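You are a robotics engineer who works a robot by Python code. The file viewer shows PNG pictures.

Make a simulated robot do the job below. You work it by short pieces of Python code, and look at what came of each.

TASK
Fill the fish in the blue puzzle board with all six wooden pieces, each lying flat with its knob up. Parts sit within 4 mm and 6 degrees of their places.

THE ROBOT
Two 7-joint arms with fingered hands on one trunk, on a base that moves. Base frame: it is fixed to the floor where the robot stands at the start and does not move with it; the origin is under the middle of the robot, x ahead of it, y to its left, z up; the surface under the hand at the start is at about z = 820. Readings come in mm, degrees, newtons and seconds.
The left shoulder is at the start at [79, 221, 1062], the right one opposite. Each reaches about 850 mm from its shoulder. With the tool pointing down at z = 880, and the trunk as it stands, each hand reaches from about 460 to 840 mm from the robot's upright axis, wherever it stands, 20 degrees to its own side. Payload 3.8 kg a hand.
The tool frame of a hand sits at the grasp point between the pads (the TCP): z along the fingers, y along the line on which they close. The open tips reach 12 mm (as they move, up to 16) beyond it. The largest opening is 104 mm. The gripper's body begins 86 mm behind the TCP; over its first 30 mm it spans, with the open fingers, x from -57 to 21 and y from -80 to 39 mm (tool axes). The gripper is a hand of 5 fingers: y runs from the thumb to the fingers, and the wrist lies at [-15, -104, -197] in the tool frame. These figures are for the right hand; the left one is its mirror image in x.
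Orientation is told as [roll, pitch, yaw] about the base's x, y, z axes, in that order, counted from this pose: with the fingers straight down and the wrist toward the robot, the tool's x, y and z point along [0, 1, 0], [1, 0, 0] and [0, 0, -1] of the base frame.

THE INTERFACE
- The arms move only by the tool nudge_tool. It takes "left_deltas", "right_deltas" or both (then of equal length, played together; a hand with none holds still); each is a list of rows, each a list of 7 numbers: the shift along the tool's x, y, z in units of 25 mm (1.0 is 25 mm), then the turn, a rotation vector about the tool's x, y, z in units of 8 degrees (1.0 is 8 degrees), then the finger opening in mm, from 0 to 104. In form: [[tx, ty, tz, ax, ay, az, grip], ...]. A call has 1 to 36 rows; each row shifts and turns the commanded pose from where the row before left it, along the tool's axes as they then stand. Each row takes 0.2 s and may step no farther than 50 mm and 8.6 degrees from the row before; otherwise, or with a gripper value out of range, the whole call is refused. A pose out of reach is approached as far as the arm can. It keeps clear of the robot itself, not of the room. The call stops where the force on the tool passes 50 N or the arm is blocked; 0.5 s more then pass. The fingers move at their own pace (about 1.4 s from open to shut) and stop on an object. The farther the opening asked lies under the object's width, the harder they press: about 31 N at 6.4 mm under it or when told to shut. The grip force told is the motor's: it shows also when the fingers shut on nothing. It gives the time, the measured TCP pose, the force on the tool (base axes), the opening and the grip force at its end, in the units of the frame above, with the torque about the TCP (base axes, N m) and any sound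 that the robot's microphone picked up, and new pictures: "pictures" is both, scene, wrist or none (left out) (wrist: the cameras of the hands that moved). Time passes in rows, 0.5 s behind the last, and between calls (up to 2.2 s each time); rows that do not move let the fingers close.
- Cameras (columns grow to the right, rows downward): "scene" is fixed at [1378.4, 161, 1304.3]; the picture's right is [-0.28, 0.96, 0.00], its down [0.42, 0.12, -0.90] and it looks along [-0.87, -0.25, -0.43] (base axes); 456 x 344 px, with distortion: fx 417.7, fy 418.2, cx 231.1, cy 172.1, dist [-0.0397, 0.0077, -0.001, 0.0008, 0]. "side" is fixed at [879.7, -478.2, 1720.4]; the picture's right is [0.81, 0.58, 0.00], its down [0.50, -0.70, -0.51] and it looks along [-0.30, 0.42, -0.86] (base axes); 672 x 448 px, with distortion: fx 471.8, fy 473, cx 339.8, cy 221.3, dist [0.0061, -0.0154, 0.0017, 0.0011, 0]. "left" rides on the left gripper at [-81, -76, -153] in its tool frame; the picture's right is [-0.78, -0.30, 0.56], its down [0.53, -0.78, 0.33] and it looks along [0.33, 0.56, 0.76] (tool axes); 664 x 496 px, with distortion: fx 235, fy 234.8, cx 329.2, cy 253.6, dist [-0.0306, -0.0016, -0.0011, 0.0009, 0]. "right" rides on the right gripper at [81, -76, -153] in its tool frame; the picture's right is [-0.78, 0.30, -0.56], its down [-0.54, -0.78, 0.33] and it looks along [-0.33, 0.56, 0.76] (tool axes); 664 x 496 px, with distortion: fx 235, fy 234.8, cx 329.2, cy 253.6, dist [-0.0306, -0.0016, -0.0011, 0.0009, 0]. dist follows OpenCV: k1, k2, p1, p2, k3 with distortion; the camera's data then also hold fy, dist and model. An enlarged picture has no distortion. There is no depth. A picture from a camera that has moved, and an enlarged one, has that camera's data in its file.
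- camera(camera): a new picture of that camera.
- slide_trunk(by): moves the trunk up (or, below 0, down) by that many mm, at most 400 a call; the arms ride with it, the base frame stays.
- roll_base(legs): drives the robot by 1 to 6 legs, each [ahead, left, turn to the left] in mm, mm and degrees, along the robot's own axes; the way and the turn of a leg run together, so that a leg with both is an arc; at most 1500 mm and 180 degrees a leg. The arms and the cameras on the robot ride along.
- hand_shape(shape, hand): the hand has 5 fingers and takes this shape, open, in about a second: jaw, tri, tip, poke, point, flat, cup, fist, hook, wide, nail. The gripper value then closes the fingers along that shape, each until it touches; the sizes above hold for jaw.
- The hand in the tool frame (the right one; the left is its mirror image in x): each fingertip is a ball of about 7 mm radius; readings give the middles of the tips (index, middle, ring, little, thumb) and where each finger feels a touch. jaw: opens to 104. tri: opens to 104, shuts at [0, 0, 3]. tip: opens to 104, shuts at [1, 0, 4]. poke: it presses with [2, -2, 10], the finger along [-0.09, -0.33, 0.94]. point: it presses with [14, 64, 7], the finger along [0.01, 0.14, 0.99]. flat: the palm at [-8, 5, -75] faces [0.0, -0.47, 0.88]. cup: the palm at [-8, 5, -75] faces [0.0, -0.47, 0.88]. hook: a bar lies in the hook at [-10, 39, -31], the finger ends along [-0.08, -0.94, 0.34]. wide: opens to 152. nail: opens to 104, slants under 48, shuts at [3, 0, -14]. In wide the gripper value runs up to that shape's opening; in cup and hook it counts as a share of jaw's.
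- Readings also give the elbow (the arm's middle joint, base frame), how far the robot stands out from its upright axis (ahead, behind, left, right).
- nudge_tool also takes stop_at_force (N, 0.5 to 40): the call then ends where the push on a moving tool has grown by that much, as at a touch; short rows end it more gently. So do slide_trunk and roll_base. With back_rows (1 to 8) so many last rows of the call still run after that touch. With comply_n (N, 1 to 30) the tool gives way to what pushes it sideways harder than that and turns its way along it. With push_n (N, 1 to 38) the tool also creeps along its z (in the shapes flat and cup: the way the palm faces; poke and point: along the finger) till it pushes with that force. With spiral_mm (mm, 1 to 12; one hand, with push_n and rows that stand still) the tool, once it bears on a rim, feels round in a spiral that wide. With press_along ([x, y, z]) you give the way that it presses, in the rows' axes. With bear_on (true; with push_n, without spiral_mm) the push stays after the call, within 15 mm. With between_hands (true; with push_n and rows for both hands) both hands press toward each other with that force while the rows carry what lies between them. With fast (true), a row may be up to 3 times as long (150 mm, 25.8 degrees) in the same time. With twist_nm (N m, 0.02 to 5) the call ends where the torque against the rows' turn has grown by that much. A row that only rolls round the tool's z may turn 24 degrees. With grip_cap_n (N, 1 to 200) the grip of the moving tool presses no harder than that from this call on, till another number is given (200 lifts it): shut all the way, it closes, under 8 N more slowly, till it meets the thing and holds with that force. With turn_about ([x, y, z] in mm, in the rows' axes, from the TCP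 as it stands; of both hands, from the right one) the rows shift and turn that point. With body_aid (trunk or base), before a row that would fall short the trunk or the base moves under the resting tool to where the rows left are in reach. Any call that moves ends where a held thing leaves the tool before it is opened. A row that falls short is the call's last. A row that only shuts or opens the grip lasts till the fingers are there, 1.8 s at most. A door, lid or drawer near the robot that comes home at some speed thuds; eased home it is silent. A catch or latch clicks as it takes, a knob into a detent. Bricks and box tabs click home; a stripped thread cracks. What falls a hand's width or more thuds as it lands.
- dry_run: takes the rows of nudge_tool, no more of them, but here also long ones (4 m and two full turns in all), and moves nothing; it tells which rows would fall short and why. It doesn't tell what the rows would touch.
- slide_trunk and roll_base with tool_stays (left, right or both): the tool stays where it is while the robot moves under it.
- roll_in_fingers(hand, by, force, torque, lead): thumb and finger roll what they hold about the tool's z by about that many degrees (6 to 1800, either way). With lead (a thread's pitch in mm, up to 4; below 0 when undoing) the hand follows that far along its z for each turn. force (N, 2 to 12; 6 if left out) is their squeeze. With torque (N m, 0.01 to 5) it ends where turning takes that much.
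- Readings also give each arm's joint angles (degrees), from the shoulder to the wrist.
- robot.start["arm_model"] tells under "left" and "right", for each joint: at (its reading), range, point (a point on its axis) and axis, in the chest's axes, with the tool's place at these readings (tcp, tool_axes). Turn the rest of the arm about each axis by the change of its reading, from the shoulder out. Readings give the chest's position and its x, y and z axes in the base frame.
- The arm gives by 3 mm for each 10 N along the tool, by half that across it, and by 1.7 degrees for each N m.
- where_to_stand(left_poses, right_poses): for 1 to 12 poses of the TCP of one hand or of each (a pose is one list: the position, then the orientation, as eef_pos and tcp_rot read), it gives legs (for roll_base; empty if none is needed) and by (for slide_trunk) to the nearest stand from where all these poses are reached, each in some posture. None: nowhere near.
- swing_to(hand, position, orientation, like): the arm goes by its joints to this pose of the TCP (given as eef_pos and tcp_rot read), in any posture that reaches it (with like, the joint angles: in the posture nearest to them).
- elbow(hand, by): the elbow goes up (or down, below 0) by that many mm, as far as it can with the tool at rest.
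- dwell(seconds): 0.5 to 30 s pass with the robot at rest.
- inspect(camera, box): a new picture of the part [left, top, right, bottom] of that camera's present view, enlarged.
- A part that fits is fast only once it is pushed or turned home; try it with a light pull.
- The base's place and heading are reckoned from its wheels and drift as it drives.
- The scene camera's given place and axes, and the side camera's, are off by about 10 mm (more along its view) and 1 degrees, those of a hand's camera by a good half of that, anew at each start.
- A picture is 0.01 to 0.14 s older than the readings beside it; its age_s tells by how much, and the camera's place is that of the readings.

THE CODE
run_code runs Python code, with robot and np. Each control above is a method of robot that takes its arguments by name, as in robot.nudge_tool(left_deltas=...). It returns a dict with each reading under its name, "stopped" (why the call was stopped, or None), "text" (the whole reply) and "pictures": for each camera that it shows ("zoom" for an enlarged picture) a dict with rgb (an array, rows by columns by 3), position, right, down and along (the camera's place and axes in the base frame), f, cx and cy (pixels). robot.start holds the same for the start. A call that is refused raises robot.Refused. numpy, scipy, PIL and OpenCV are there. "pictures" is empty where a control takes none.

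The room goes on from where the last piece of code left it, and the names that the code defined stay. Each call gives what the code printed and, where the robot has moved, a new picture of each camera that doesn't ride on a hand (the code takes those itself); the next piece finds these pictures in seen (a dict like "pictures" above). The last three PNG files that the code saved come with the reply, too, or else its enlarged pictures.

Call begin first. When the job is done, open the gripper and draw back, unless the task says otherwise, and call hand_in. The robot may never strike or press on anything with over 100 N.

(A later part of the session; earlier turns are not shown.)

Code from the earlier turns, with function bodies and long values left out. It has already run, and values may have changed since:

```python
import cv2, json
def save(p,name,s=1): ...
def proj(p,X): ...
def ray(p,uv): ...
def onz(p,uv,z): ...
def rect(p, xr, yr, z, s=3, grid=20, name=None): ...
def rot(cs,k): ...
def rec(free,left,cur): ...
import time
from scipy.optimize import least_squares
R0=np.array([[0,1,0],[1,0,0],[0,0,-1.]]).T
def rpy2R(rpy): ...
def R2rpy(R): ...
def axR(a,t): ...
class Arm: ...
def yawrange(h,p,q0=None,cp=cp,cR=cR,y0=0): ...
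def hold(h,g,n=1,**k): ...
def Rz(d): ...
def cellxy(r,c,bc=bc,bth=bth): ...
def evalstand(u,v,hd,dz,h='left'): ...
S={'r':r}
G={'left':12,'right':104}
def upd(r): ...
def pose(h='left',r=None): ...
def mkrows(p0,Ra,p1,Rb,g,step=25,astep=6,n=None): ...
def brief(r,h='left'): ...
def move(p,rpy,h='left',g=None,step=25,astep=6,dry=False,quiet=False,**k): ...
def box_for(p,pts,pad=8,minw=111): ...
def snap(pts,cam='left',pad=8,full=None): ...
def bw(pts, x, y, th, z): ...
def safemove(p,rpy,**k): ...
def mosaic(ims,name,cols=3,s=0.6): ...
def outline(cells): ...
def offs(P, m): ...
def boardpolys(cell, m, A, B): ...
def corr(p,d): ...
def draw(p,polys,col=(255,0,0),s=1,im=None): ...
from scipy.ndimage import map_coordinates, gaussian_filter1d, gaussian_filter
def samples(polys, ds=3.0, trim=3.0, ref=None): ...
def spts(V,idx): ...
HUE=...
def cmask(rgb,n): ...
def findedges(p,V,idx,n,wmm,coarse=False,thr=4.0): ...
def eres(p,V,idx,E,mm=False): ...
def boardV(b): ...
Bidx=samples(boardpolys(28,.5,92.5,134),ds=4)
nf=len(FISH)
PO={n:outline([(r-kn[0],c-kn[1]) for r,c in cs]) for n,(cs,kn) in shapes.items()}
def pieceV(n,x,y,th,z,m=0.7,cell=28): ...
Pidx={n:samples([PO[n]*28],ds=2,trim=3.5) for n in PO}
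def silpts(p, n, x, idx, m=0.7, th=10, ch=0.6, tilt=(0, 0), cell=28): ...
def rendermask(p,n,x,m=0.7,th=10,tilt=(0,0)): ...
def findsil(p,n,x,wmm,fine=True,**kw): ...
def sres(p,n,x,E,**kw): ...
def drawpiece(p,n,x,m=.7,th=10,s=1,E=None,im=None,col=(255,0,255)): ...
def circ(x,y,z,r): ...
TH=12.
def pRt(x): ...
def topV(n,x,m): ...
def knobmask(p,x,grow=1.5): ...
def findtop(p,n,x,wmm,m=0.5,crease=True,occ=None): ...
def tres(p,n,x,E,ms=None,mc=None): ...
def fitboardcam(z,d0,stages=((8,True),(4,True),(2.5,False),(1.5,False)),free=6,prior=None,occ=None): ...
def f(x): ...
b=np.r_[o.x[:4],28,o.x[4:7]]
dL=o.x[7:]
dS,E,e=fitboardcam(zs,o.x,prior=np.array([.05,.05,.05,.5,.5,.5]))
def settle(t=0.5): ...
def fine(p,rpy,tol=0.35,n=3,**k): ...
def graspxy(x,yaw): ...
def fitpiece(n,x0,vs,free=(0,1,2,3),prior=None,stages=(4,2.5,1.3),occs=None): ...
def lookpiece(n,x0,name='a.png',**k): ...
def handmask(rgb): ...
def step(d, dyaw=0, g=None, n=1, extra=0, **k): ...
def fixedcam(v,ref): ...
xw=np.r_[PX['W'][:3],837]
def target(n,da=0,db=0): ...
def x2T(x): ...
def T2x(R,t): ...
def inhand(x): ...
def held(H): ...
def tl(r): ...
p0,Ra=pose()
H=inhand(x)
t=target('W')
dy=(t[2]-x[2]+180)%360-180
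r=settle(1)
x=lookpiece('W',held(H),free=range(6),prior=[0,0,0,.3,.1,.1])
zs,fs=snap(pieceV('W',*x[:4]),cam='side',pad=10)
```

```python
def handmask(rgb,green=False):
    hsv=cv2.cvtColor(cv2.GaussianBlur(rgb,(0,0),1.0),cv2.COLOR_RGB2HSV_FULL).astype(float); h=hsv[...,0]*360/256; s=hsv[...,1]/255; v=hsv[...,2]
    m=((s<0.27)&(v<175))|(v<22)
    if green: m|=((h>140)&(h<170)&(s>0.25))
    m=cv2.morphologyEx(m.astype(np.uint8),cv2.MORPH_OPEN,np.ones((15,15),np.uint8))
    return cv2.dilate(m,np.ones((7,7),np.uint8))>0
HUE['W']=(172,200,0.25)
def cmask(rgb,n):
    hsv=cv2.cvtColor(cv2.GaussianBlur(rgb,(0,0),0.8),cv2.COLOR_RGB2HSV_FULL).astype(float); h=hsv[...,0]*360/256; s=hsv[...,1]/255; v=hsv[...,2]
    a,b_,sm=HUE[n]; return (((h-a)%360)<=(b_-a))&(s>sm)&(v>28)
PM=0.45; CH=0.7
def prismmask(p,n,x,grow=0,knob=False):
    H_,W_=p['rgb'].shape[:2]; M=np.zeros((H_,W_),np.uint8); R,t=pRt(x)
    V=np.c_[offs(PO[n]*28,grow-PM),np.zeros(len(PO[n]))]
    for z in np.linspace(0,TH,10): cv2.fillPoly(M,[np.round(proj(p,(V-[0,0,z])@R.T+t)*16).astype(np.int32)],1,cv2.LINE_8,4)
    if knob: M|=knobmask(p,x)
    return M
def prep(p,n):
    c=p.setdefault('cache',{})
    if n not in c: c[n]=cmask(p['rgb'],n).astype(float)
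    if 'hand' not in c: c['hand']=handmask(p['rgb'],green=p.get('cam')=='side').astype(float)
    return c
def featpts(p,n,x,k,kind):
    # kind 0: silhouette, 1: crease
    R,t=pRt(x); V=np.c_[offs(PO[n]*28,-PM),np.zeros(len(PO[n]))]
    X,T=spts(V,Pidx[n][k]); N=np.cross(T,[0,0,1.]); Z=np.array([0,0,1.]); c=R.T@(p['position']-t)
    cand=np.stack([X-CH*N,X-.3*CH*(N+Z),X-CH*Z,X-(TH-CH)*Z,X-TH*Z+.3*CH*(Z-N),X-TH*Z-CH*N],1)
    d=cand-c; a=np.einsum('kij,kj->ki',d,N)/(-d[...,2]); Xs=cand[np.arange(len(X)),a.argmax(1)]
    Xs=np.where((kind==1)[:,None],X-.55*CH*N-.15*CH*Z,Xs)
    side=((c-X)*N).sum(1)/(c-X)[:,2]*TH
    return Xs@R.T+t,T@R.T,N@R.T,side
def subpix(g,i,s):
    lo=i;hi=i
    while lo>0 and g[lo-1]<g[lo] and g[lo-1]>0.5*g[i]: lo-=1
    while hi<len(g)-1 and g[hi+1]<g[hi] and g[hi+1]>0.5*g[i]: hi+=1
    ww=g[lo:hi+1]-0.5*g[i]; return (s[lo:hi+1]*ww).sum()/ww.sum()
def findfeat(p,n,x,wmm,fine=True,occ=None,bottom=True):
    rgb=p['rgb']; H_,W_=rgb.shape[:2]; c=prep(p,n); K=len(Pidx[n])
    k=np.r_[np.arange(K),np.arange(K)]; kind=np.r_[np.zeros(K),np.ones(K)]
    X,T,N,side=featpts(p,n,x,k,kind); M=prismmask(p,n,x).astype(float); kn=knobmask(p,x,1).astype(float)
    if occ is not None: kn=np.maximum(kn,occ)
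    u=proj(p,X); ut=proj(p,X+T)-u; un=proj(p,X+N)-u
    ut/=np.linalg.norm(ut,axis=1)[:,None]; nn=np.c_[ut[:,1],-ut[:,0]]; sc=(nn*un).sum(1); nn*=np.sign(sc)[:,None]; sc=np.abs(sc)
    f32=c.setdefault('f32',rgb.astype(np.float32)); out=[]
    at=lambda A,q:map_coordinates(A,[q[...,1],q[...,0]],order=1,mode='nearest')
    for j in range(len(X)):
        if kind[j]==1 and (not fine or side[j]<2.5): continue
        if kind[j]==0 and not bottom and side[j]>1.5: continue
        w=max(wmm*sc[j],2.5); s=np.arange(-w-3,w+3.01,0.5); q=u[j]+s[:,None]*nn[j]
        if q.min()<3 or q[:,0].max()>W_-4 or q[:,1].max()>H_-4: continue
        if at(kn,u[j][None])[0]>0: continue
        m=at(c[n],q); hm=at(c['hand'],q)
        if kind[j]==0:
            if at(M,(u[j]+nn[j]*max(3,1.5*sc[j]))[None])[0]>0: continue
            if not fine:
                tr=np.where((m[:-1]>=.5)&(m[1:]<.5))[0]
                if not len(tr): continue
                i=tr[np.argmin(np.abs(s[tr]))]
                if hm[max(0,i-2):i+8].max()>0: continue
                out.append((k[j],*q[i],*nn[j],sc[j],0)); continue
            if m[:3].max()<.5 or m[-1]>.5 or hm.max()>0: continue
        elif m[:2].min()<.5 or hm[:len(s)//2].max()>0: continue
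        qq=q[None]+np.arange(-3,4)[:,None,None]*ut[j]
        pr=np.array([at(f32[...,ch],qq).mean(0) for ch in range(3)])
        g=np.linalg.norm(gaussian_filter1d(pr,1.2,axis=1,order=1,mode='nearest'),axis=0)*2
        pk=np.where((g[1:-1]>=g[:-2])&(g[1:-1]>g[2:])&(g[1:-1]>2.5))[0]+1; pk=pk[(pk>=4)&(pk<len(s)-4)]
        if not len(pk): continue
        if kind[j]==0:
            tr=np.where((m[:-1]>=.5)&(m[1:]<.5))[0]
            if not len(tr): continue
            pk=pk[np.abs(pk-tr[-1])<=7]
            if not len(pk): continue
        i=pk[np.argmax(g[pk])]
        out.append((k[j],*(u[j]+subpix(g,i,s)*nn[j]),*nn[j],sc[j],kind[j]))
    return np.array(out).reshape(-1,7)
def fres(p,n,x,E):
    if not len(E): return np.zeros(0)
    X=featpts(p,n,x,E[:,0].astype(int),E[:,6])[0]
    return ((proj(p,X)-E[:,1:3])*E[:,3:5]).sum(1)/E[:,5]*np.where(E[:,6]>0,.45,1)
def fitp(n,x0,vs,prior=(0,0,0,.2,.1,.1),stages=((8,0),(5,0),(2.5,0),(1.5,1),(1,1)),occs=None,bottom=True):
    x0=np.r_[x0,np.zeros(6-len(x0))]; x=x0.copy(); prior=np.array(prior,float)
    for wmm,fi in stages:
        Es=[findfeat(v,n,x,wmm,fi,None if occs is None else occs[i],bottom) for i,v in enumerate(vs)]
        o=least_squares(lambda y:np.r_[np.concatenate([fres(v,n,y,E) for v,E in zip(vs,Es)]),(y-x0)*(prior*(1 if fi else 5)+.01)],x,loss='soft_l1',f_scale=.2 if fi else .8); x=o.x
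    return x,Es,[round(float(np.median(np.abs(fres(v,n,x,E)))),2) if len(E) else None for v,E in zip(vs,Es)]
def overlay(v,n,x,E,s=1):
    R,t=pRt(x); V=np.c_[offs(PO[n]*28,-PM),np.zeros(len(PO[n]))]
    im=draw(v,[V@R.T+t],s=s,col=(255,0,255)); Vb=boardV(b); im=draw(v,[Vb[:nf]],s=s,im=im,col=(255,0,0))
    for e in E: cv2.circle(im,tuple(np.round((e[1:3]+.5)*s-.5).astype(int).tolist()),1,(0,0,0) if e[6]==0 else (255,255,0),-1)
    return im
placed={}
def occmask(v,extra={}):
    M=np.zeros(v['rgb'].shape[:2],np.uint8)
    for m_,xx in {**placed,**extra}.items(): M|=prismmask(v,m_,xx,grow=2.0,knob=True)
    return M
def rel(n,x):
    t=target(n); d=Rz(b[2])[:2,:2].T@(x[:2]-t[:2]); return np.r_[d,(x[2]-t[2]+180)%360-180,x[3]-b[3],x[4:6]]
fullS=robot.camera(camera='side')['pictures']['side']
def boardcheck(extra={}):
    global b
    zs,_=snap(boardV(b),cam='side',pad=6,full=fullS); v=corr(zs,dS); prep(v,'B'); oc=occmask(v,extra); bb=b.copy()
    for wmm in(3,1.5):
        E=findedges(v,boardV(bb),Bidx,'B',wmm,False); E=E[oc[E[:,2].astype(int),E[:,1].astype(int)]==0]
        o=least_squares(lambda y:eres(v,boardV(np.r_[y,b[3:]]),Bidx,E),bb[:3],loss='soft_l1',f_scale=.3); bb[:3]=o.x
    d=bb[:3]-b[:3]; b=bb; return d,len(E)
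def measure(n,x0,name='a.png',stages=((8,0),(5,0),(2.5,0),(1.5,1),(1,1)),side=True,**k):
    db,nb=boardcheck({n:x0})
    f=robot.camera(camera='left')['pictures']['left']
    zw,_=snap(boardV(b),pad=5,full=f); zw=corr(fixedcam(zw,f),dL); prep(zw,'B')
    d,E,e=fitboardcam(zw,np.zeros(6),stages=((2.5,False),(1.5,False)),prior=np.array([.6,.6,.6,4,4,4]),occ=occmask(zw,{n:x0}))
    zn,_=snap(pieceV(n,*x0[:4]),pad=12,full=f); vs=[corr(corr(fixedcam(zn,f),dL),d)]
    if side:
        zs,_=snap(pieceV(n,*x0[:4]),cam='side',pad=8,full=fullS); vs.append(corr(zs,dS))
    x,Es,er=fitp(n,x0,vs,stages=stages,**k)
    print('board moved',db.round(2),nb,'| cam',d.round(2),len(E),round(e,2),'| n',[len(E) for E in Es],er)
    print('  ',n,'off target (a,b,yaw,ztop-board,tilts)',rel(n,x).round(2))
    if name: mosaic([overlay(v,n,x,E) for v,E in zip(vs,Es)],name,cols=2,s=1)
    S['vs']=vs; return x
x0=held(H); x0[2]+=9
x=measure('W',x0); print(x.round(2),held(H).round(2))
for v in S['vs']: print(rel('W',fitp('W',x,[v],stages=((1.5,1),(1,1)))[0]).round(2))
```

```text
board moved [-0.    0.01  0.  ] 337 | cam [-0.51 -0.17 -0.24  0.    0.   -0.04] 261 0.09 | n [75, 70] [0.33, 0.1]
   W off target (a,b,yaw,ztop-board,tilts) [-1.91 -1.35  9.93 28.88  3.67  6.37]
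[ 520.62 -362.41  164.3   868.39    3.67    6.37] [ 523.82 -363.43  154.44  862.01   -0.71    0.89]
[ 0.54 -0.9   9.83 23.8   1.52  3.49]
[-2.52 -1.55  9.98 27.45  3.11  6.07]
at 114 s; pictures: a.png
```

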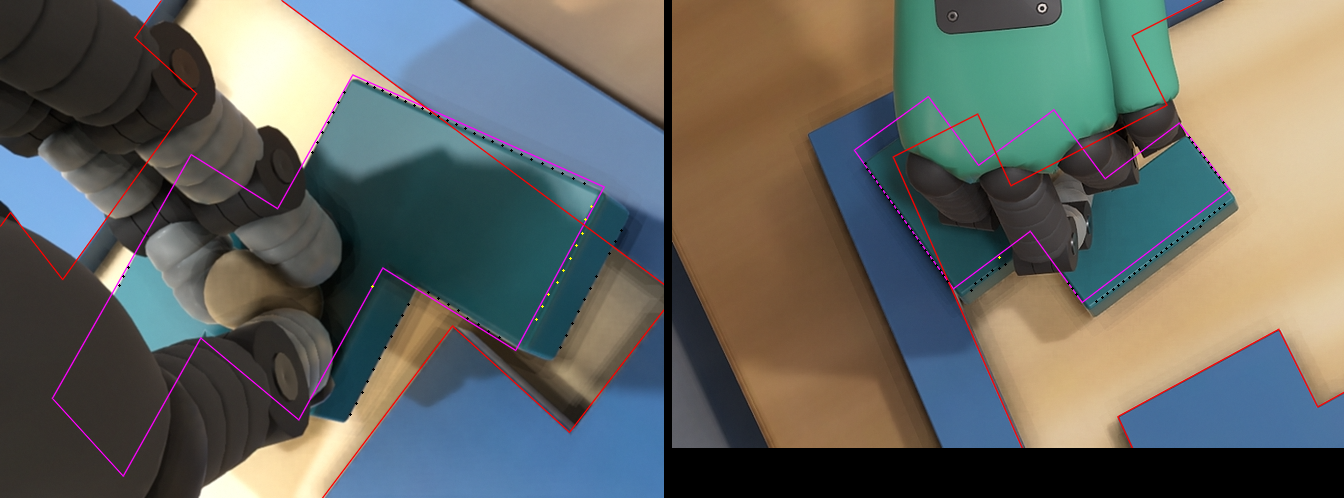

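```python
from scipy.ndimage import distance_transform_edt
from scipy.optimize import minimize
NO=18
def edgemaps(p):
    c=p.setdefault('cache',{})
    if 'DT' in c: return c['DT']
    I=np.log(p['rgb'].astype(np.float32)+40)*100
    gx=gaussian_filter(I,(1.3,1.3,0),order=(0,1,0)); gy=gaussian_filter(I,(1.3,1.3,0),order=(1,0,0))
    a=gaussian_filter((gx*gx).sum(2),.8); d=gaussian_filter((gy*gy).sum(2),.8); e=gaussian_filter((gx*gy).sum(2),.8)
    th=0.5*np.arctan2(2*e,a-d); mag=np.sqrt(np.sqrt((a-d)**2+4*e*e))
    yy,xx=np.mgrid[:a.shape[0],:a.shape[1]]
    m1=map_coordinates(mag,[yy+np.sin(th),xx+np.cos(th)],order=1); m2=map_coordinates(mag,[yy-np.sin(th),xx-np.cos(th)],order=1)
    ed=(mag>=m1)&(mag>=m2)&(mag>1.6); DT=[]
    for k in range(NO):
        da=np.abs((th-k*np.pi/NO+np.pi/2)%np.pi-np.pi/2); m=ed&(da<np.radians(11))
        nl,lab,st,_=cv2.connectedComponentsWithStats(cv2.dilate(m.astype(np.uint8),np.ones((2,2),np.uint8)))
        m&=(np.maximum(st[:,2],st[:,3])>=12)[lab]
        DT.append(distance_transform_edt(~m).astype(np.float32))
    c['DT']=np.array(DT); c['logI']=I; return c['DT']
def visfeat(p,n,x,occ=None,usehand=True):
    c=prep(p,n); K=len(Pidx[n]); k=np.r_[np.arange(K),np.arange(K)]; kind=np.r_[np.zeros(K),np.ones(K)]
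    X,T,N,side=featpts(p,n,x,k,kind); M=prismmask(p,n,x); kn=knobmask(p,x,1)
    if occ is not None: kn=kn|occ
    if usehand: kn=kn|(c['hand']>0)
    u=proj(p,X); ut=proj(p,X+T)-u; un=proj(p,X+N)-u
    ut/=np.linalg.norm(ut,axis=1)[:,None]; nn=np.c_[ut[:,1],-ut[:,0]]; sc=(nn*un).sum(1); nn*=np.sign(sc)[:,None]; sc=np.abs(sc)
    H_,W_=M.shape; at=lambda A,q:A[np.clip(q[:,1].round().astype(int),0,H_-1),np.clip(q[:,0].round().astype(int),0,W_-1)]
    ok=(u.min(1)>8)&(u[:,0]<W_-9)&(u[:,1]<H_-9)&(at(kn,u)==0)
    ok&=np.where(kind==1,side>2.0,at(M,u+nn*np.maximum(3,1.5*sc)[:,None])==0)
    return k[ok],kind[ok],u[ok],nn[ok],sc[ok],ut[ok],side[ok]
def chamfer(n,x0,vs,rng=(4,4,14),occs=None,prior=(0,0,0,.2,.1,.1)):
    x0=np.r_[x0,np.zeros(6-len(x0))]; prior=np.array(prior,float)
    def setup(x):
        F=[]
        for i,v in enumerate(vs):
            k,kind,u,nn,sc,ut,side=visfeat(v,n,x,None if occs is None else occs[i])
            X=featpts(v,n,x,k,kind)[0]; R,t=pRt(x)
            F.append((v,edgemaps(v),(X-t)@R,np.round(np.arctan2(nn[:,1],nn[:,0])/np.pi*NO).astype(int)%NO,sc))
        return F
    def cost(x,F,tau):
        R,t=pRt(x); c=0
        for v,DT,Xl,o,sc in F:
            u=proj(v,Xl@R.T+t); d=map_coordinates(DT,[o,u[:,1],u[:,0]],order=1,mode='nearest')/sc
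            c+=(np.minimum(d,tau)/tau-1).sum()
        return c+(((x-x0)*prior)**2).sum()*3
    C=[]
    for dy in np.arange(-rng[2],rng[2]+.1,2):
        x=x0.copy(); x[2]+=dy; F=setup(x)
        for da in np.arange(-rng[0],rng[0]+.1,1.):
            for db in np.arange(-rng[1],rng[1]+.1,1.):
                y=x+[da,db,0,0,0,0]; C.append((cost(y,F,2.5),y))
    C.sort(key=lambda a:a[0]); best=[]
    for c0,y in C[:4]:
        for tau in(2.5,1.2):
            F=setup(y); o=minimize(cost,y,args=(F,tau),method='Nelder-Mead',options=dict(initial_simplex=np.vstack([y,y+np.diag([.7,.7,.8,1,1.5,1.5])]),xatol=.05,fatol=.1,maxfev=500)); y=o.x
        best.append((o.fun,y))
    best.sort(key=lambda a:a[0]); return best[0][1]
def nearfeat(p,n,x,wmm,occ=None):
    edgemaps(p); I=p['cache']['logI']; out=[]
    at=lambda A,q:map_coordinates(A,[q[...,1],q[...,0]],order=1,mode='nearest')
    for k,kind,u,nn,sc,ut,side in zip(*visfeat(p,n,x,occ)):
        w=max(wmm*sc,2); s=np.arange(-w-3,w+3.01,.5); qq=(u+s[:,None]*nn)[None]+np.arange(-3,4)[:,None,None]*ut
        pr=np.array([at(I[...,ch],qq).mean(0) for ch in range(3)])
        g=np.linalg.norm(gaussian_filter1d(pr,1.5,axis=1,order=1,mode='nearest'),axis=0)*2
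        pk=np.where((g[1:-1]>=g[:-2])&(g[1:-1]>g[2:])&(g[1:-1]>1.6))[0]+1; pk=pk[np.abs(s[pk])<=w]
        if not len(pk): continue
        i=pk[np.argmax(g[pk])]; out.append((k,*(u+subpix(g,i,s)*nn),*nn,sc,kind))
    return np.array(out).reshape(-1,7)
def fitp(n,x0,vs,prior=(0,0,0,.2,.1,.1),rng=(4,4,14),occs=None,**kw):
    x0=np.r_[x0,np.zeros(6-len(x0))]; prior=np.array(prior,float)
    x=chamfer(n,x0,vs,rng,occs,prior) if rng else x0.copy()
    for wmm in(1.3,.9):
        Es=[nearfeat(v,n,x,wmm,None if occs is None else occs[i]) for i,v in enumerate(vs)]
        o=least_squares(lambda y:np.r_[np.concatenate([fres(v,n,y,E) for v,E in zip(vs,Es)]),(y-x0)*(prior+.01)],x,loss='soft_l1',f_scale=.2); x=o.x
    return x,Es,[round(float(np.median(np.abs(fres(v,n,x,E)))),2) if len(E) else None for v,E in zip(vs,Es)]
t0=time.time()
x=measure('W',held(H)); print(time.time()-t0)
for v in S['vs']: print(rel('W',fitp('W',x,[v],rng=None)[0]).round(2))
```

```text
board moved [-0. -0. -0.] 339 | cam [-0.48 -0.17 -0.23  0.   -0.   -0.04] 253 0.09 | n [84, 116] [0.13, 0.13]
   W off target (a,b,yaw,ztop-board,tilts) [ 0.21 -0.94  9.98 24.36  1.76  3.61]
13.280120134353638
[ 0.86 -0.88  9.73 23.15  1.18  3.23]
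[ 0.02 -0.89 10.34 24.01 -0.75  2.72]
at 114 s; pictures: a.png
```

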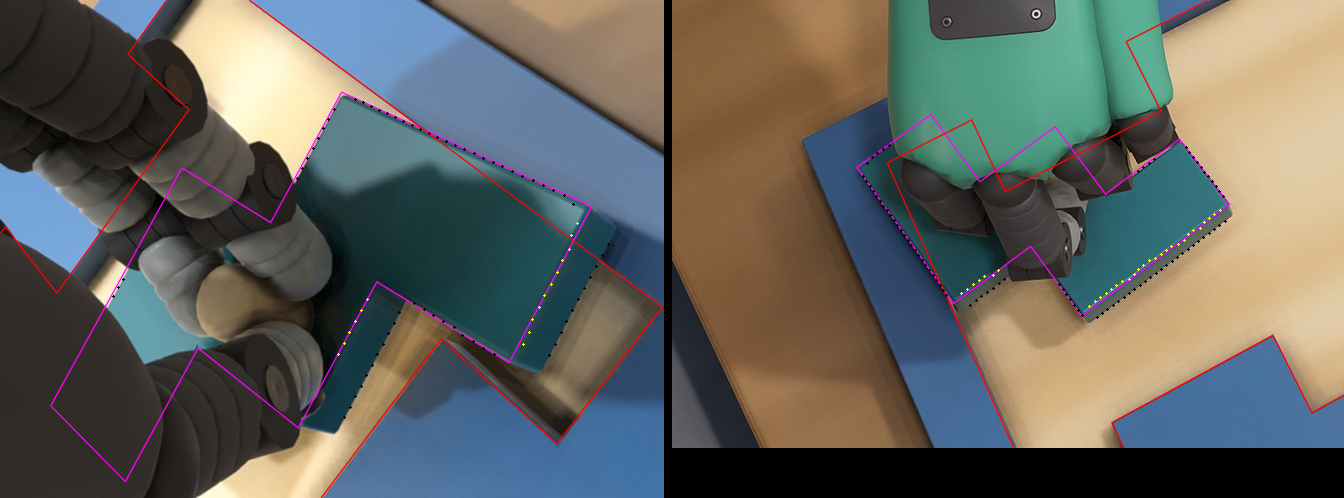

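```python
def servo(n,x,h,da=0,db=0,dth=0,gain=np.ones(6),stepmm=6,**k):
    # bring the held piece (seen at x) to its place, top face h above the board's top
    t=target(n,da,db); t[2]=x[2]+(t[2]+dth-x[2]+180)%360-180
    xt=np.r_[t,b[3]+h,0,0]; xt=x+(xt-x)*gain
    R1,t1=pRt(x); R2,t2=pRt(xt); p0,Ra=pose(); D=R2@R1.T
    rows=mkrows(p0,Ra,t2+D@(p0-t1),D@Ra,G['left'],step=stepmm,astep=2)+[[0,0,0,0,0,0,G['left']]]*2
    r=upd(robot.nudge_tool(left_deltas=rows,**k)); brief(r); return xt
xt=servo('W',x,17); tl(S['r'])
x=measure('W',xt,rng=(3,3,6))
r=settle(2); tl(r)
x=measure('W',x,rng=(1,1,2))
```

```text
t 116.2 left [522.1, -360.6, 868.5] [1.7, -3.5, -59.6] F [0.1, 0.4, -0.1] w 2.6 gf 8.8 q [87.4, 23.3, -85.7, 99.2, 47.9, -62.8, 48.5]  
  w 2.6 gf 8.8 [[-9.2, 6.3, 4.3], [10.1, 9.0, 4.2]] [1.3, -10.2, 2.7] [[-4.5, 4.1, 3.9], [5.5, 6.2, 3.9], None, None, [0.5, -5.6, 4.5]]
board moved [ 0.  0. -0.] 337 | cam [ 1.18  0.4  -1.78  0.02 -0.04 -0.06] 256 0.17 | n [83, 107] [0.17, 0.14]
   W off target (a,b,yaw,ztop-board,tilts) [ 0.13  0.18 -0.91 17.85  0.37 -0.62]
  w 2.4 gf 6.9 [[-9.2, 6.3, 4.3], [9.3, 8.9, 4.9]] [2.4, -10.9, 2.0] [[-3.9, 4.0, 4.1], [6.2, 4.9, 3.9], None, None, [0.2, -6.0, 2.9]]
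board moved [-0.   -0.01  0.  ] 337 | cam [-0.49 -1.02  0.33  0.09 -0.09 -0.06] 262 0.14 | n [87, 102] [0.14, 0.2]
   W off target (a,b,yaw,ztop-board,tilts) [-0.85  1.12 -8.25 17.14 -0.04 -2.38]
at 118 s; pictures: scene, side, a.png
```

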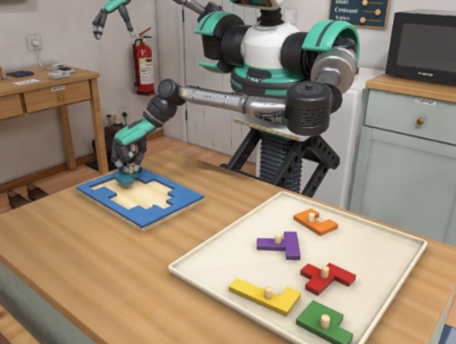

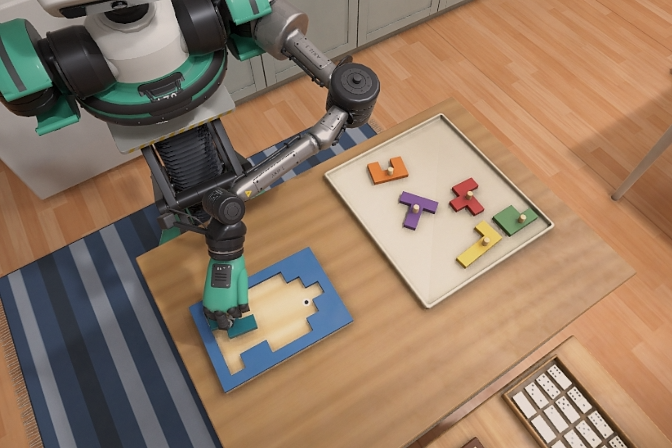

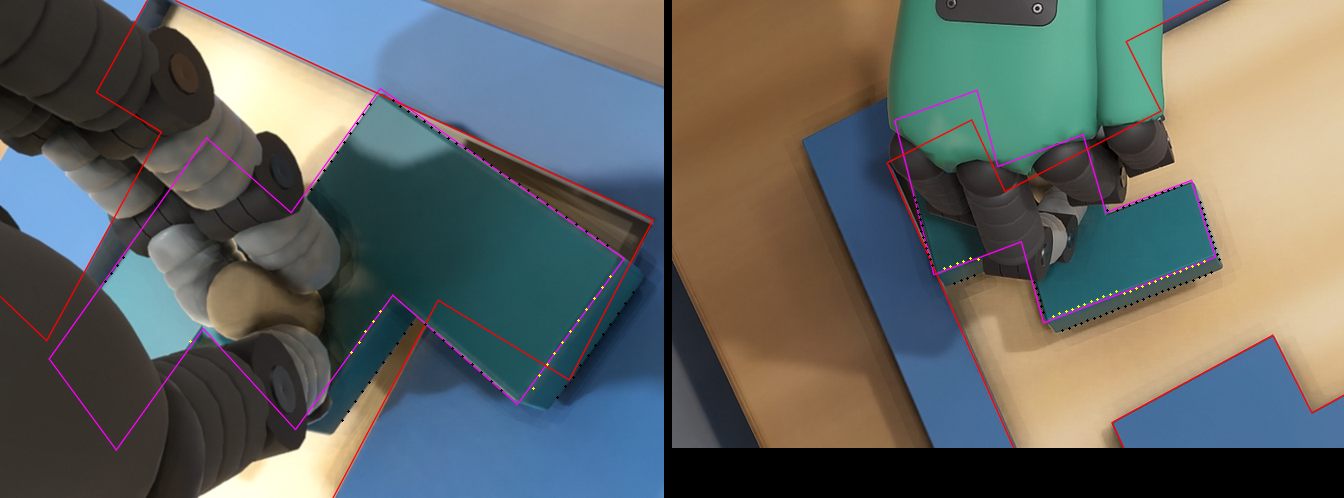

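```python
def quick(n,x0,rng=(2,2,10)):
    f=robot.camera(camera='left')['pictures']['left']
    zn,_=snap(pieceV(n,*x0[:4]),pad=12,full=f); v=corr(fixedcam(zn,f),dL)
    x,Es,er=fitp(n,x0,[v],rng=rng,prior=(0,0,0,.5,.15,.15)); S['qv']=(v,n,x,Es[0]); return x
def series(n,x,N=8,dt=1.):
    for i in range(N):
        r=settle(dt); x=quick(n,x,(1,1,8)); Hh=inhand(x); xx=T2x(R0@Hh[0],Hh[1])
        print(r['time'],'w',r['left_grip_width'],'gf',r['left_grip_force'],'inhand',xx.round(1),r['left_fingertips'][0],r['left_fingertips'][1],r['left_fingertips'][4])
    return x
x=series('W',x,10)
```

```text
119.2 w 2.5 gf 6.4 inhand [   0.1   -1.3 -152.9   12.3    1.2    3.6] [-9.2, 6.3, 4.3] [9.3, 8.9, 4.9] [1.3, -11.3, 3.7]
120.2 w 2.5 gf 6.7 inhand [   0.1   -1.3 -152.8   12.3    1.4    3.7] [-9.2, 6.3, 4.3] [9.3, 8.9, 4.9] [1.3, -11.3, 3.7]
121.2 w 2.1 gf 7.2 inhand [  -0.5   -1.  -148.    11.5    1.4    4.6] [-9.1, 7.0, 4.0] [9.3, 8.9, 4.9] [0.7, -11.5, 3.1]
122.2 w 2.8 gf 8.8 inhand [  -0.5   -1.2 -146.9   11.3    2.     5.5] [-9.1, 7.0, 4.0] [9.3, 8.9, 4.9] [0.7, -11.5, 3.1]
123.2 w 1.4 gf 9.0 inhand [  -1.    -1.5 -150.2   11.2    1.8    5.2] [-9.7, 7.3, 5.2] [8.5, 9.4, 3.5] [-0.2, -10.4, 3.1]
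124.2 w 1.4 gf 8.8 inhand [  -1.1   -1.5 -150.3   11.1    1.8    5.2] [-9.7, 7.3, 5.2] [8.5, 9.4, 3.5] [-0.2, -10.4, 3.1]
125.2 w 1.4 gf 8.7 inhand [  -1.    -1.5 -150.2   11.1    1.6    5.2] [-9.7, 7.3, 5.2] [8.5, 9.4, 3.5] [-0.2, -10.4, 3.1]
126.2 w 1.4 gf 8.8 inhand [  -1.1   -1.5 -150.2   11.1    1.8    5.3] [-9.7, 7.3, 5.2] [8.5, 9.4, 3.5] [-0.2, -10.4, 3.1]
127.2 w 1.4 gf 9.2 inhand [  -1.1   -1.5 -150.2   11.     1.8    5.4] [-9.7, 7.3, 5.2] [8.5, 9.4, 3.5] [-0.2, -10.4, 3.1]
128.2 w 1.4 gf 8.7 inhand [  -1.    -1.5 -149.9   11.1    1.7    5.2] [-9.7, 7.3, 5.2] [8.5, 9.4, 3.5] [-0.2, -10.4, 3.1]
at 128 s; pictures: scene, side, 280_zoom.png, 283_zoom.png, 286_zoom.png
```

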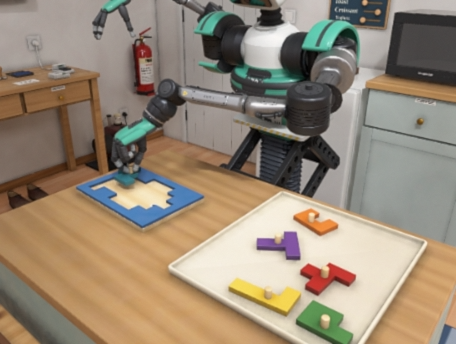

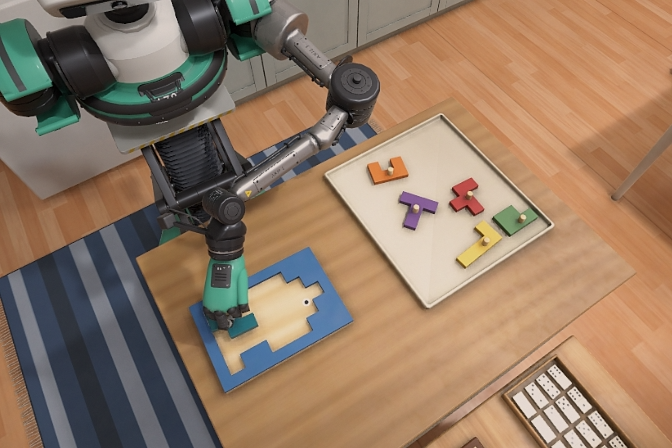

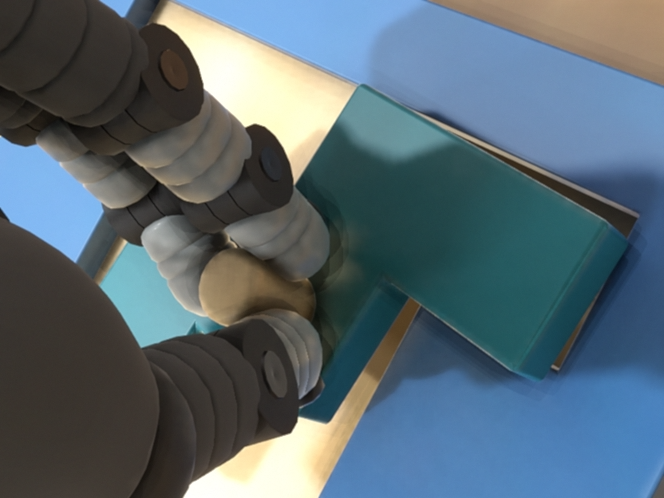

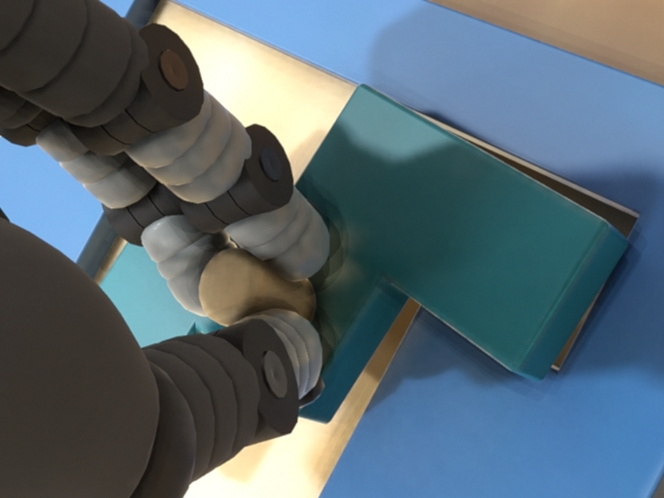

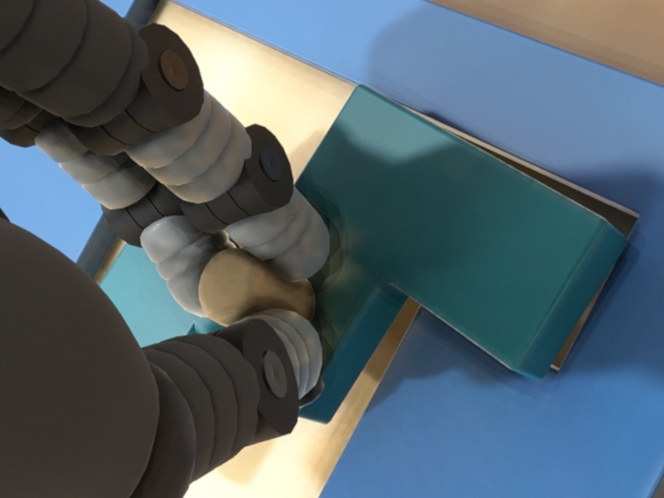

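```python
def align(n,x,h,tol=(.45,.45,.45,1.2),N=6,da=0,db=0,dth=0,rng=(2,2,8)):
    for i in range(N):
        e=rel(n,x)-[da,db,dth,h,0,0]
        if abs(e[0])<tol[0] and abs(e[1])<tol[1] and abs(e[2])<tol[2] and np.hypot(*e[4:])<tol[3] and abs(e[3])<1.5: return x,True
        g=np.ones(6)
        if np.hypot(*e[4:])<tol[3]*.8: g[4:]=0
        if abs(e[3])<1: g[3]=0
        if np.hypot(*e[:2])<1.2: g[:2]=.75
        xt=servo(n,x,h,da,db,dth,gain=g,stop_at_force=3)
        if S['r']['stopped']: return measure(n,xt,rng=rng),False
        x=measure(n,xt,rng=rng)
    return x,False
x=measure('W',x,rng=(2,2,4))
x,ok=align('W',x,14.5); print(ok)
if ok:
    r=step([0,0,-11],n=8,stop_at_force=3); brief(r); tl(r)
    x0=x.copy(); x0[3]=b[3]+7
    x=measure('W',x0,rng=(2,2,4),prior=(0,0,0,.03,.1,.1))
```

```text
board moved [ 0.  0. -0.] 340 | cam [-0.54 -0.91  0.35  0.11 -0.1  -0.05] 266 0.15 | n [86, 104] [0.2, 0.21]
   W off target (a,b,yaw,ztop-board,tilts) [-0.91  0.31 -3.94 16.98  1.77 -1.9 ]
t 129.4 left [523.2, -362.1, 865.2] [-0.9, -4.2, -55.7] F [0.0, 0.1, -0.4] w 1.4 gf 9.6 q [85.9, 23.7, -85.1, 99.7, 45.6, -63.0, 53.1]  
board moved [-0. -0.  0.] 342 | cam [-0.28 -1.67  0.23 -0.03  0.01  0.  ] 245 0.16 | n [84, 121] [0.18, 0.1]
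   W off target (a,b,yaw,ztop-board,tilts) [ 0.3  -0.22  0.16 13.17 -0.43 -0.28]
True
t 131.8 left [523.9, -360.1, 860.2] [-0.8, -4.1, -55.8] F [0.5, 0.1, -0.8] w 1.2 gf 9.3 q [85.3, 23.8, -85.2, 99.7, 45.0, -62.8, 53.1] STOP: stopped in row 8 (left hand): the force on the tool changed by as much as was asked; the commanded pose now lies on the row's line, as far along as the tool got
   >> stopped in row 8 (left hand): the force on the tool changed by as much as was asked; the commanded pose now lies on the row's line, as far along as the tool got
  w 1.2 gf 9.3 [[-9.7, 7.3, 5.2], [8.5, 9.4, 3.5]] [-0.2, -10.4, 3.1] [[-5.3, 5.5, 4.0], [5.7, 5.8, 5.1], None, None, [0.9, -4.9, 4.3]]
board moved [-0. -0. -0.] 334 | cam [ 1.58  0.15 -0.47 -0.14  0.01  0.01] 235 0.17 | n [85, 121] [0.29, 0.22]
   W off target (a,b,yaw,ztop-board,tilts) [-0.01  0.04  0.31  8.3  -0.54 -0.22]
at 132 s; pictures: scene, side, a.png
```

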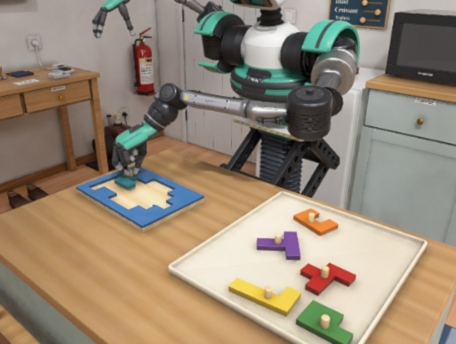

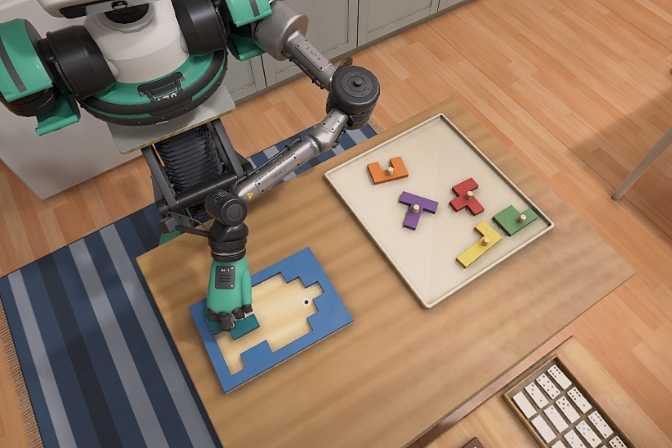

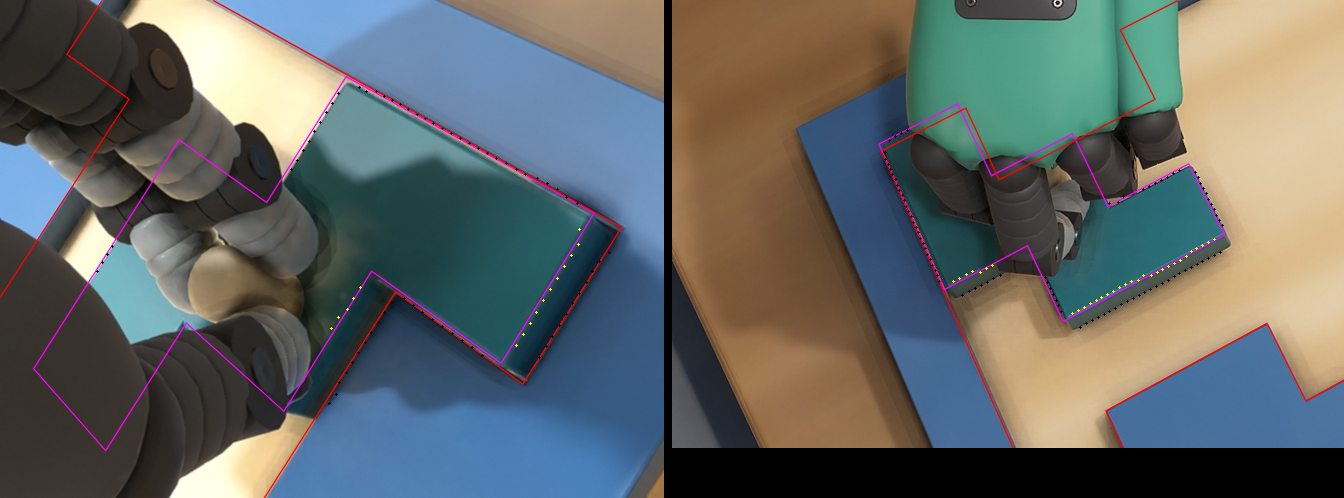

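```python
_vis=visfeat
S['nobottom']=False
def visfeat(p,n,x,occ=None,usehand=True):
    o=_vis(p,n,x,occ,usehand)
    if S['nobottom']:
        ok=~((o[1]==0)&(o[6]>0.6)); o=tuple(a[ok] for a in o)
    return o
r=step([0,0,-1],extra=2,stop_at_force=3); brief(r)
r=step([0,0,0],g=22,extra=2); brief(r)
r=step([0,0,24],n=4); brief(r)
r=move([560,-290,920],[0,0,-26],g=34)
S['nobottom']=True
x=measure('W',np.r_[target('W'),b[3]+6.5,0,0],rng=(1,1,2),prior=(0,0,0,.03,.1,.1)); placed['W']=x
S['nobottom']=False
z,_=snap(pieceV('W',*x[:4]),pad=14); save(z,'b.png',1.5)
```

```text
t 132.6 left [523.4, -359.5, 860.4] [-0.8, -4.3, -55.8] F [-0.1, 0.1, -0.4] w 1.2 gf 9.4 q [85.2, 23.8, -85.2, 99.6, 45.0, -62.7, 53.1]  
t 134.5 left [523.5, -359.5, 860.2] [-0.8, -4.4, -55.8] F [0.4, -0.7, 0.4] w 21.2 gf 0.0 q [85.2, 23.8, -85.2, 99.6, 44.9, -62.6, 53.1]  
t 135.7 left [523.5, -360.2, 883.0] [-0.6, -4.3, -55.8] F [-0.3, -0.2, 0.1] w 21.2 gf 0.0 q [86.9, 23.8, -83.4, 100.3, 47.3, -64.9, 52.1]  
t 137.4 left [560.9, -290.3, 921.8] [-0.3, 0.2, -25.8] F [0.3, -0.2, -0.1] w 32.0 gf 0.1 q [90.4, 27.6, -79.8, 104.9, 47.4, -87.8, 74.5]  
board moved [-0.  0. -0.] 330 | cam [ 0.2  -0.37  0.11 -0.12 -0.11  0.05] 278 0.1 | n [115, 120] [0.13, 0.17]
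   W off target (a,b,yaw,ztop-board,tilts) [0.03 0.56 1.26 3.75 0.9  0.51]
at 137 s; pictures: scene, side, a.png, b.png
```

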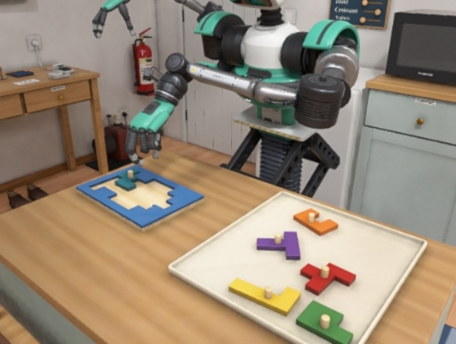

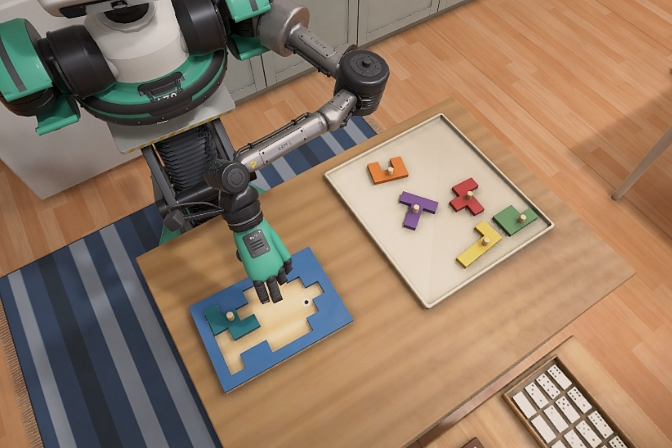

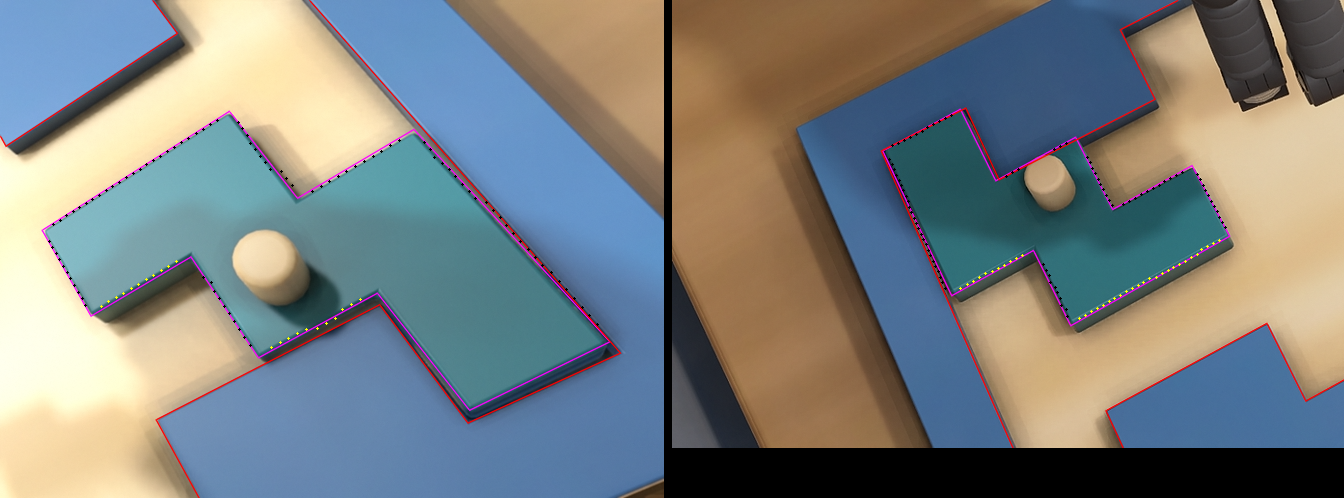

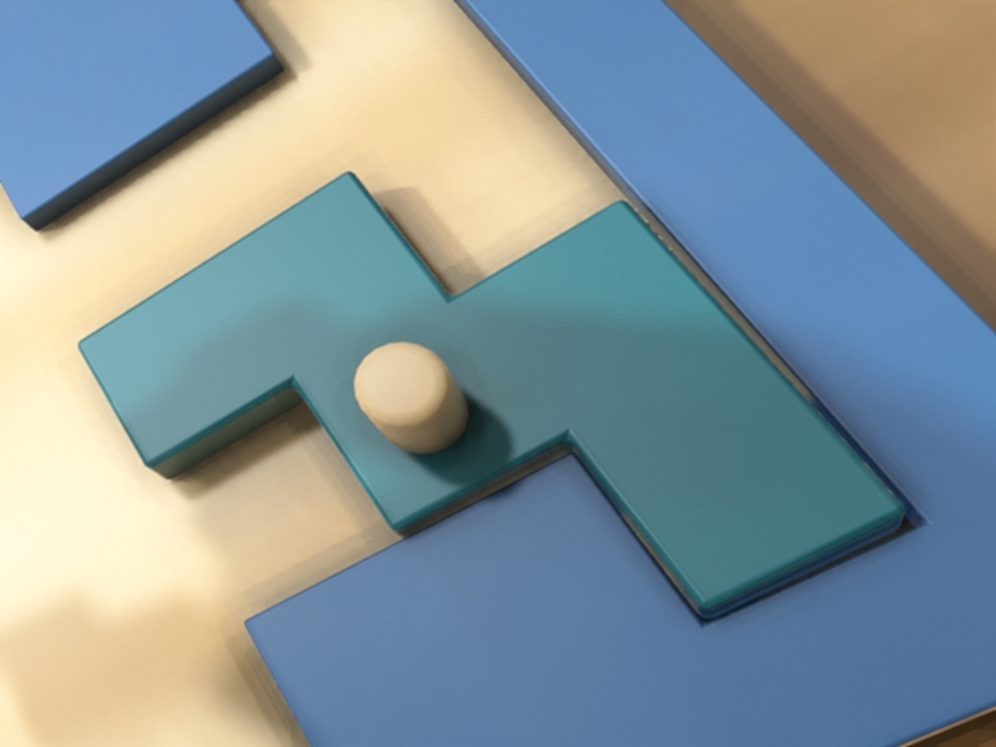

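```python
HIN=4.5
def measin(n,x0=None,name='a.png',rng=(1,1,2),**k):
    S['nobottom']=True
    if x0 is None: x0=placed[n].copy(); x0[3:]=[b[3]+HIN,0,0]
    old=placed.pop(n,None)
    try: x=measure(n,x0,name=name,rng=rng,prior=(0,0,0,.3,.5,.5),**k)
    finally: S['nobottom']=False
    placed[n]=x; return x
yaw=b[2]-90; dirw=np.array([np.cos(np.radians(yaw)),np.sin(np.radians(yaw)),0])
kp=np.array([*placed['W'][:2],0])
r=safemove(kp+dirw*6+[0,0,890],[0,0,yaw])
r=move(kp+dirw*6+[0,0,859],[0,0,yaw],step=5,stop_at_force=3); tl(r)
x=measin('W'); p0,Ra=pose(); print('knob base in tool',(Ra.T@(x[[0,1,3]]-p0)).round(2))
```

```text
t 140.9 left [518.4, -368.4, 889.3] [0.1, 0.0, -116.1] F [-0.2, 0.2, 0.4] w 32.0 gf 0.0 q [85.1, 16.0, -73.6, 74.1, 94.6, -67.4, -38.3]  
   elbow [499.3, 37.8, 1046.5]
t 142.7 left [522.1, -366.0, 858.0] [0.0, 0.2, -115.3] F [-0.3, 0.2, -0.5] w 32.0 gf 0.1 q [83.1, 16.4, -75.7, 73.3, 94.2, -64.3, -39.6]  
  w 32.0 gf 0.1 [[-8.6, 23.5, 3.8], [7.8, 23.9, 3.9]] [-0.5, -24.9, 3.1] None
board moved [0.01 0.01 0.01] 283 | cam [ 0.62 -1.8   0.47 -0.27  0.09  0.04] 155 0.17 | n [68, 56] [0.19, 0.12]
   W off target (a,b,yaw,ztop-board,tilts) [-0.32  0.97  0.64  3.89 -0.42  0.66]
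knob base in tool [-1.27 -4.89 14.61]
at 143 s; pictures: scene, side, a.png
```

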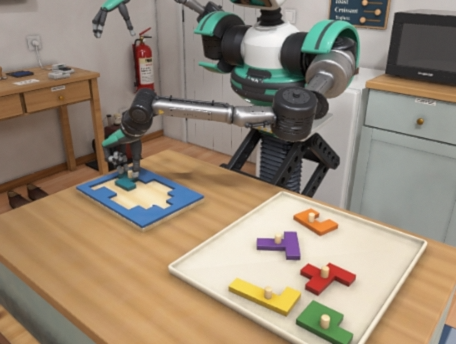

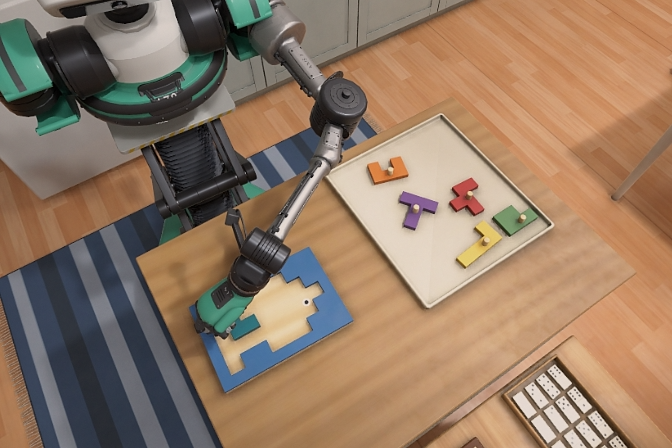

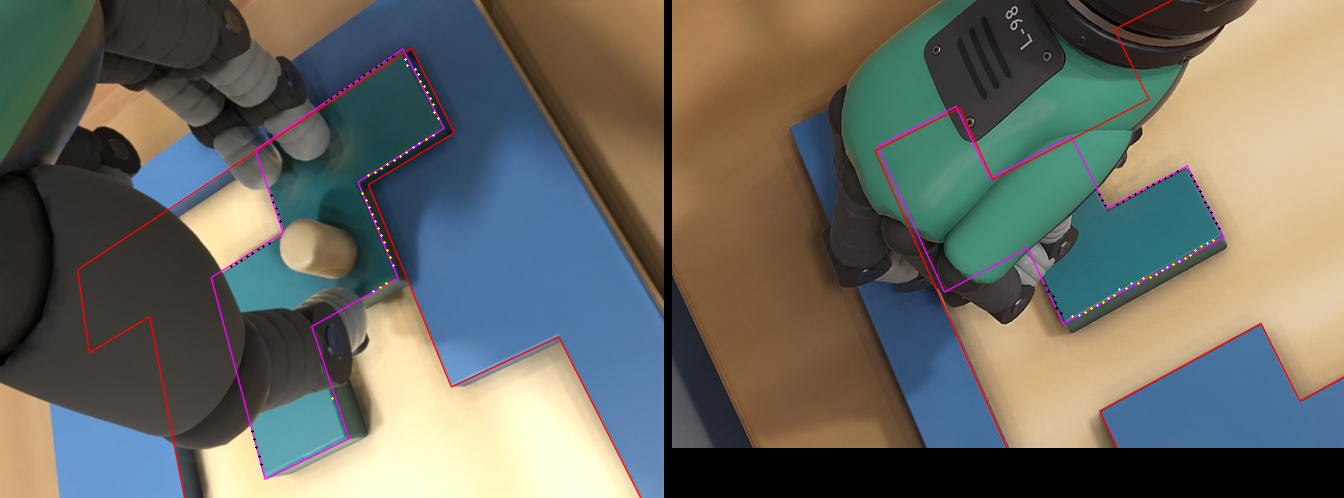

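```python
r=step(Ra@np.array([-0.5,5,0]),n=3,extra=1); tl(r)
for i in range(6):
    r=step(dirw*1.0,extra=3); print(r['left_mean force'],r.get('left_touch'))
    x=measin('W'); e=rel('W',x)
    if e[1]<-0.5 or np.linalg.norm(r['left_mean force'][:2])>1.0: break
```

```text
w 32.0 gf 0.0 [[-8.6, 23.5, 3.8], [7.8, 23.9, 3.9]] [-0.5, -24.9, 3.1] None
[0.04, 0.23, 0.33] None
board moved [ 0.  0. -0.] 276 | cam [ 0.22 -2.39  0.71 -0.39  0.04  0.02] 152 0.12 | n [76, 59] [0.17, 0.14]
   W off target (a,b,yaw,ztop-board,tilts) [-0.25 -0.02  0.46  4.2  -0.37  0.77]
[-0.26, 0.11, 0.2] None
board moved [-0.  0.  0.] 277 | cam [ 0.9  -2.56 -0.28 -0.37 -0.07  0.02] 149 0.12 | n [71, 60] [0.2, 0.13]
   W off target (a,b,yaw,ztop-board,tilts) [-0.11 -0.66  0.02  3.95 -0.25  0.56]
at 145 s; pictures: scene, side, a.png
```

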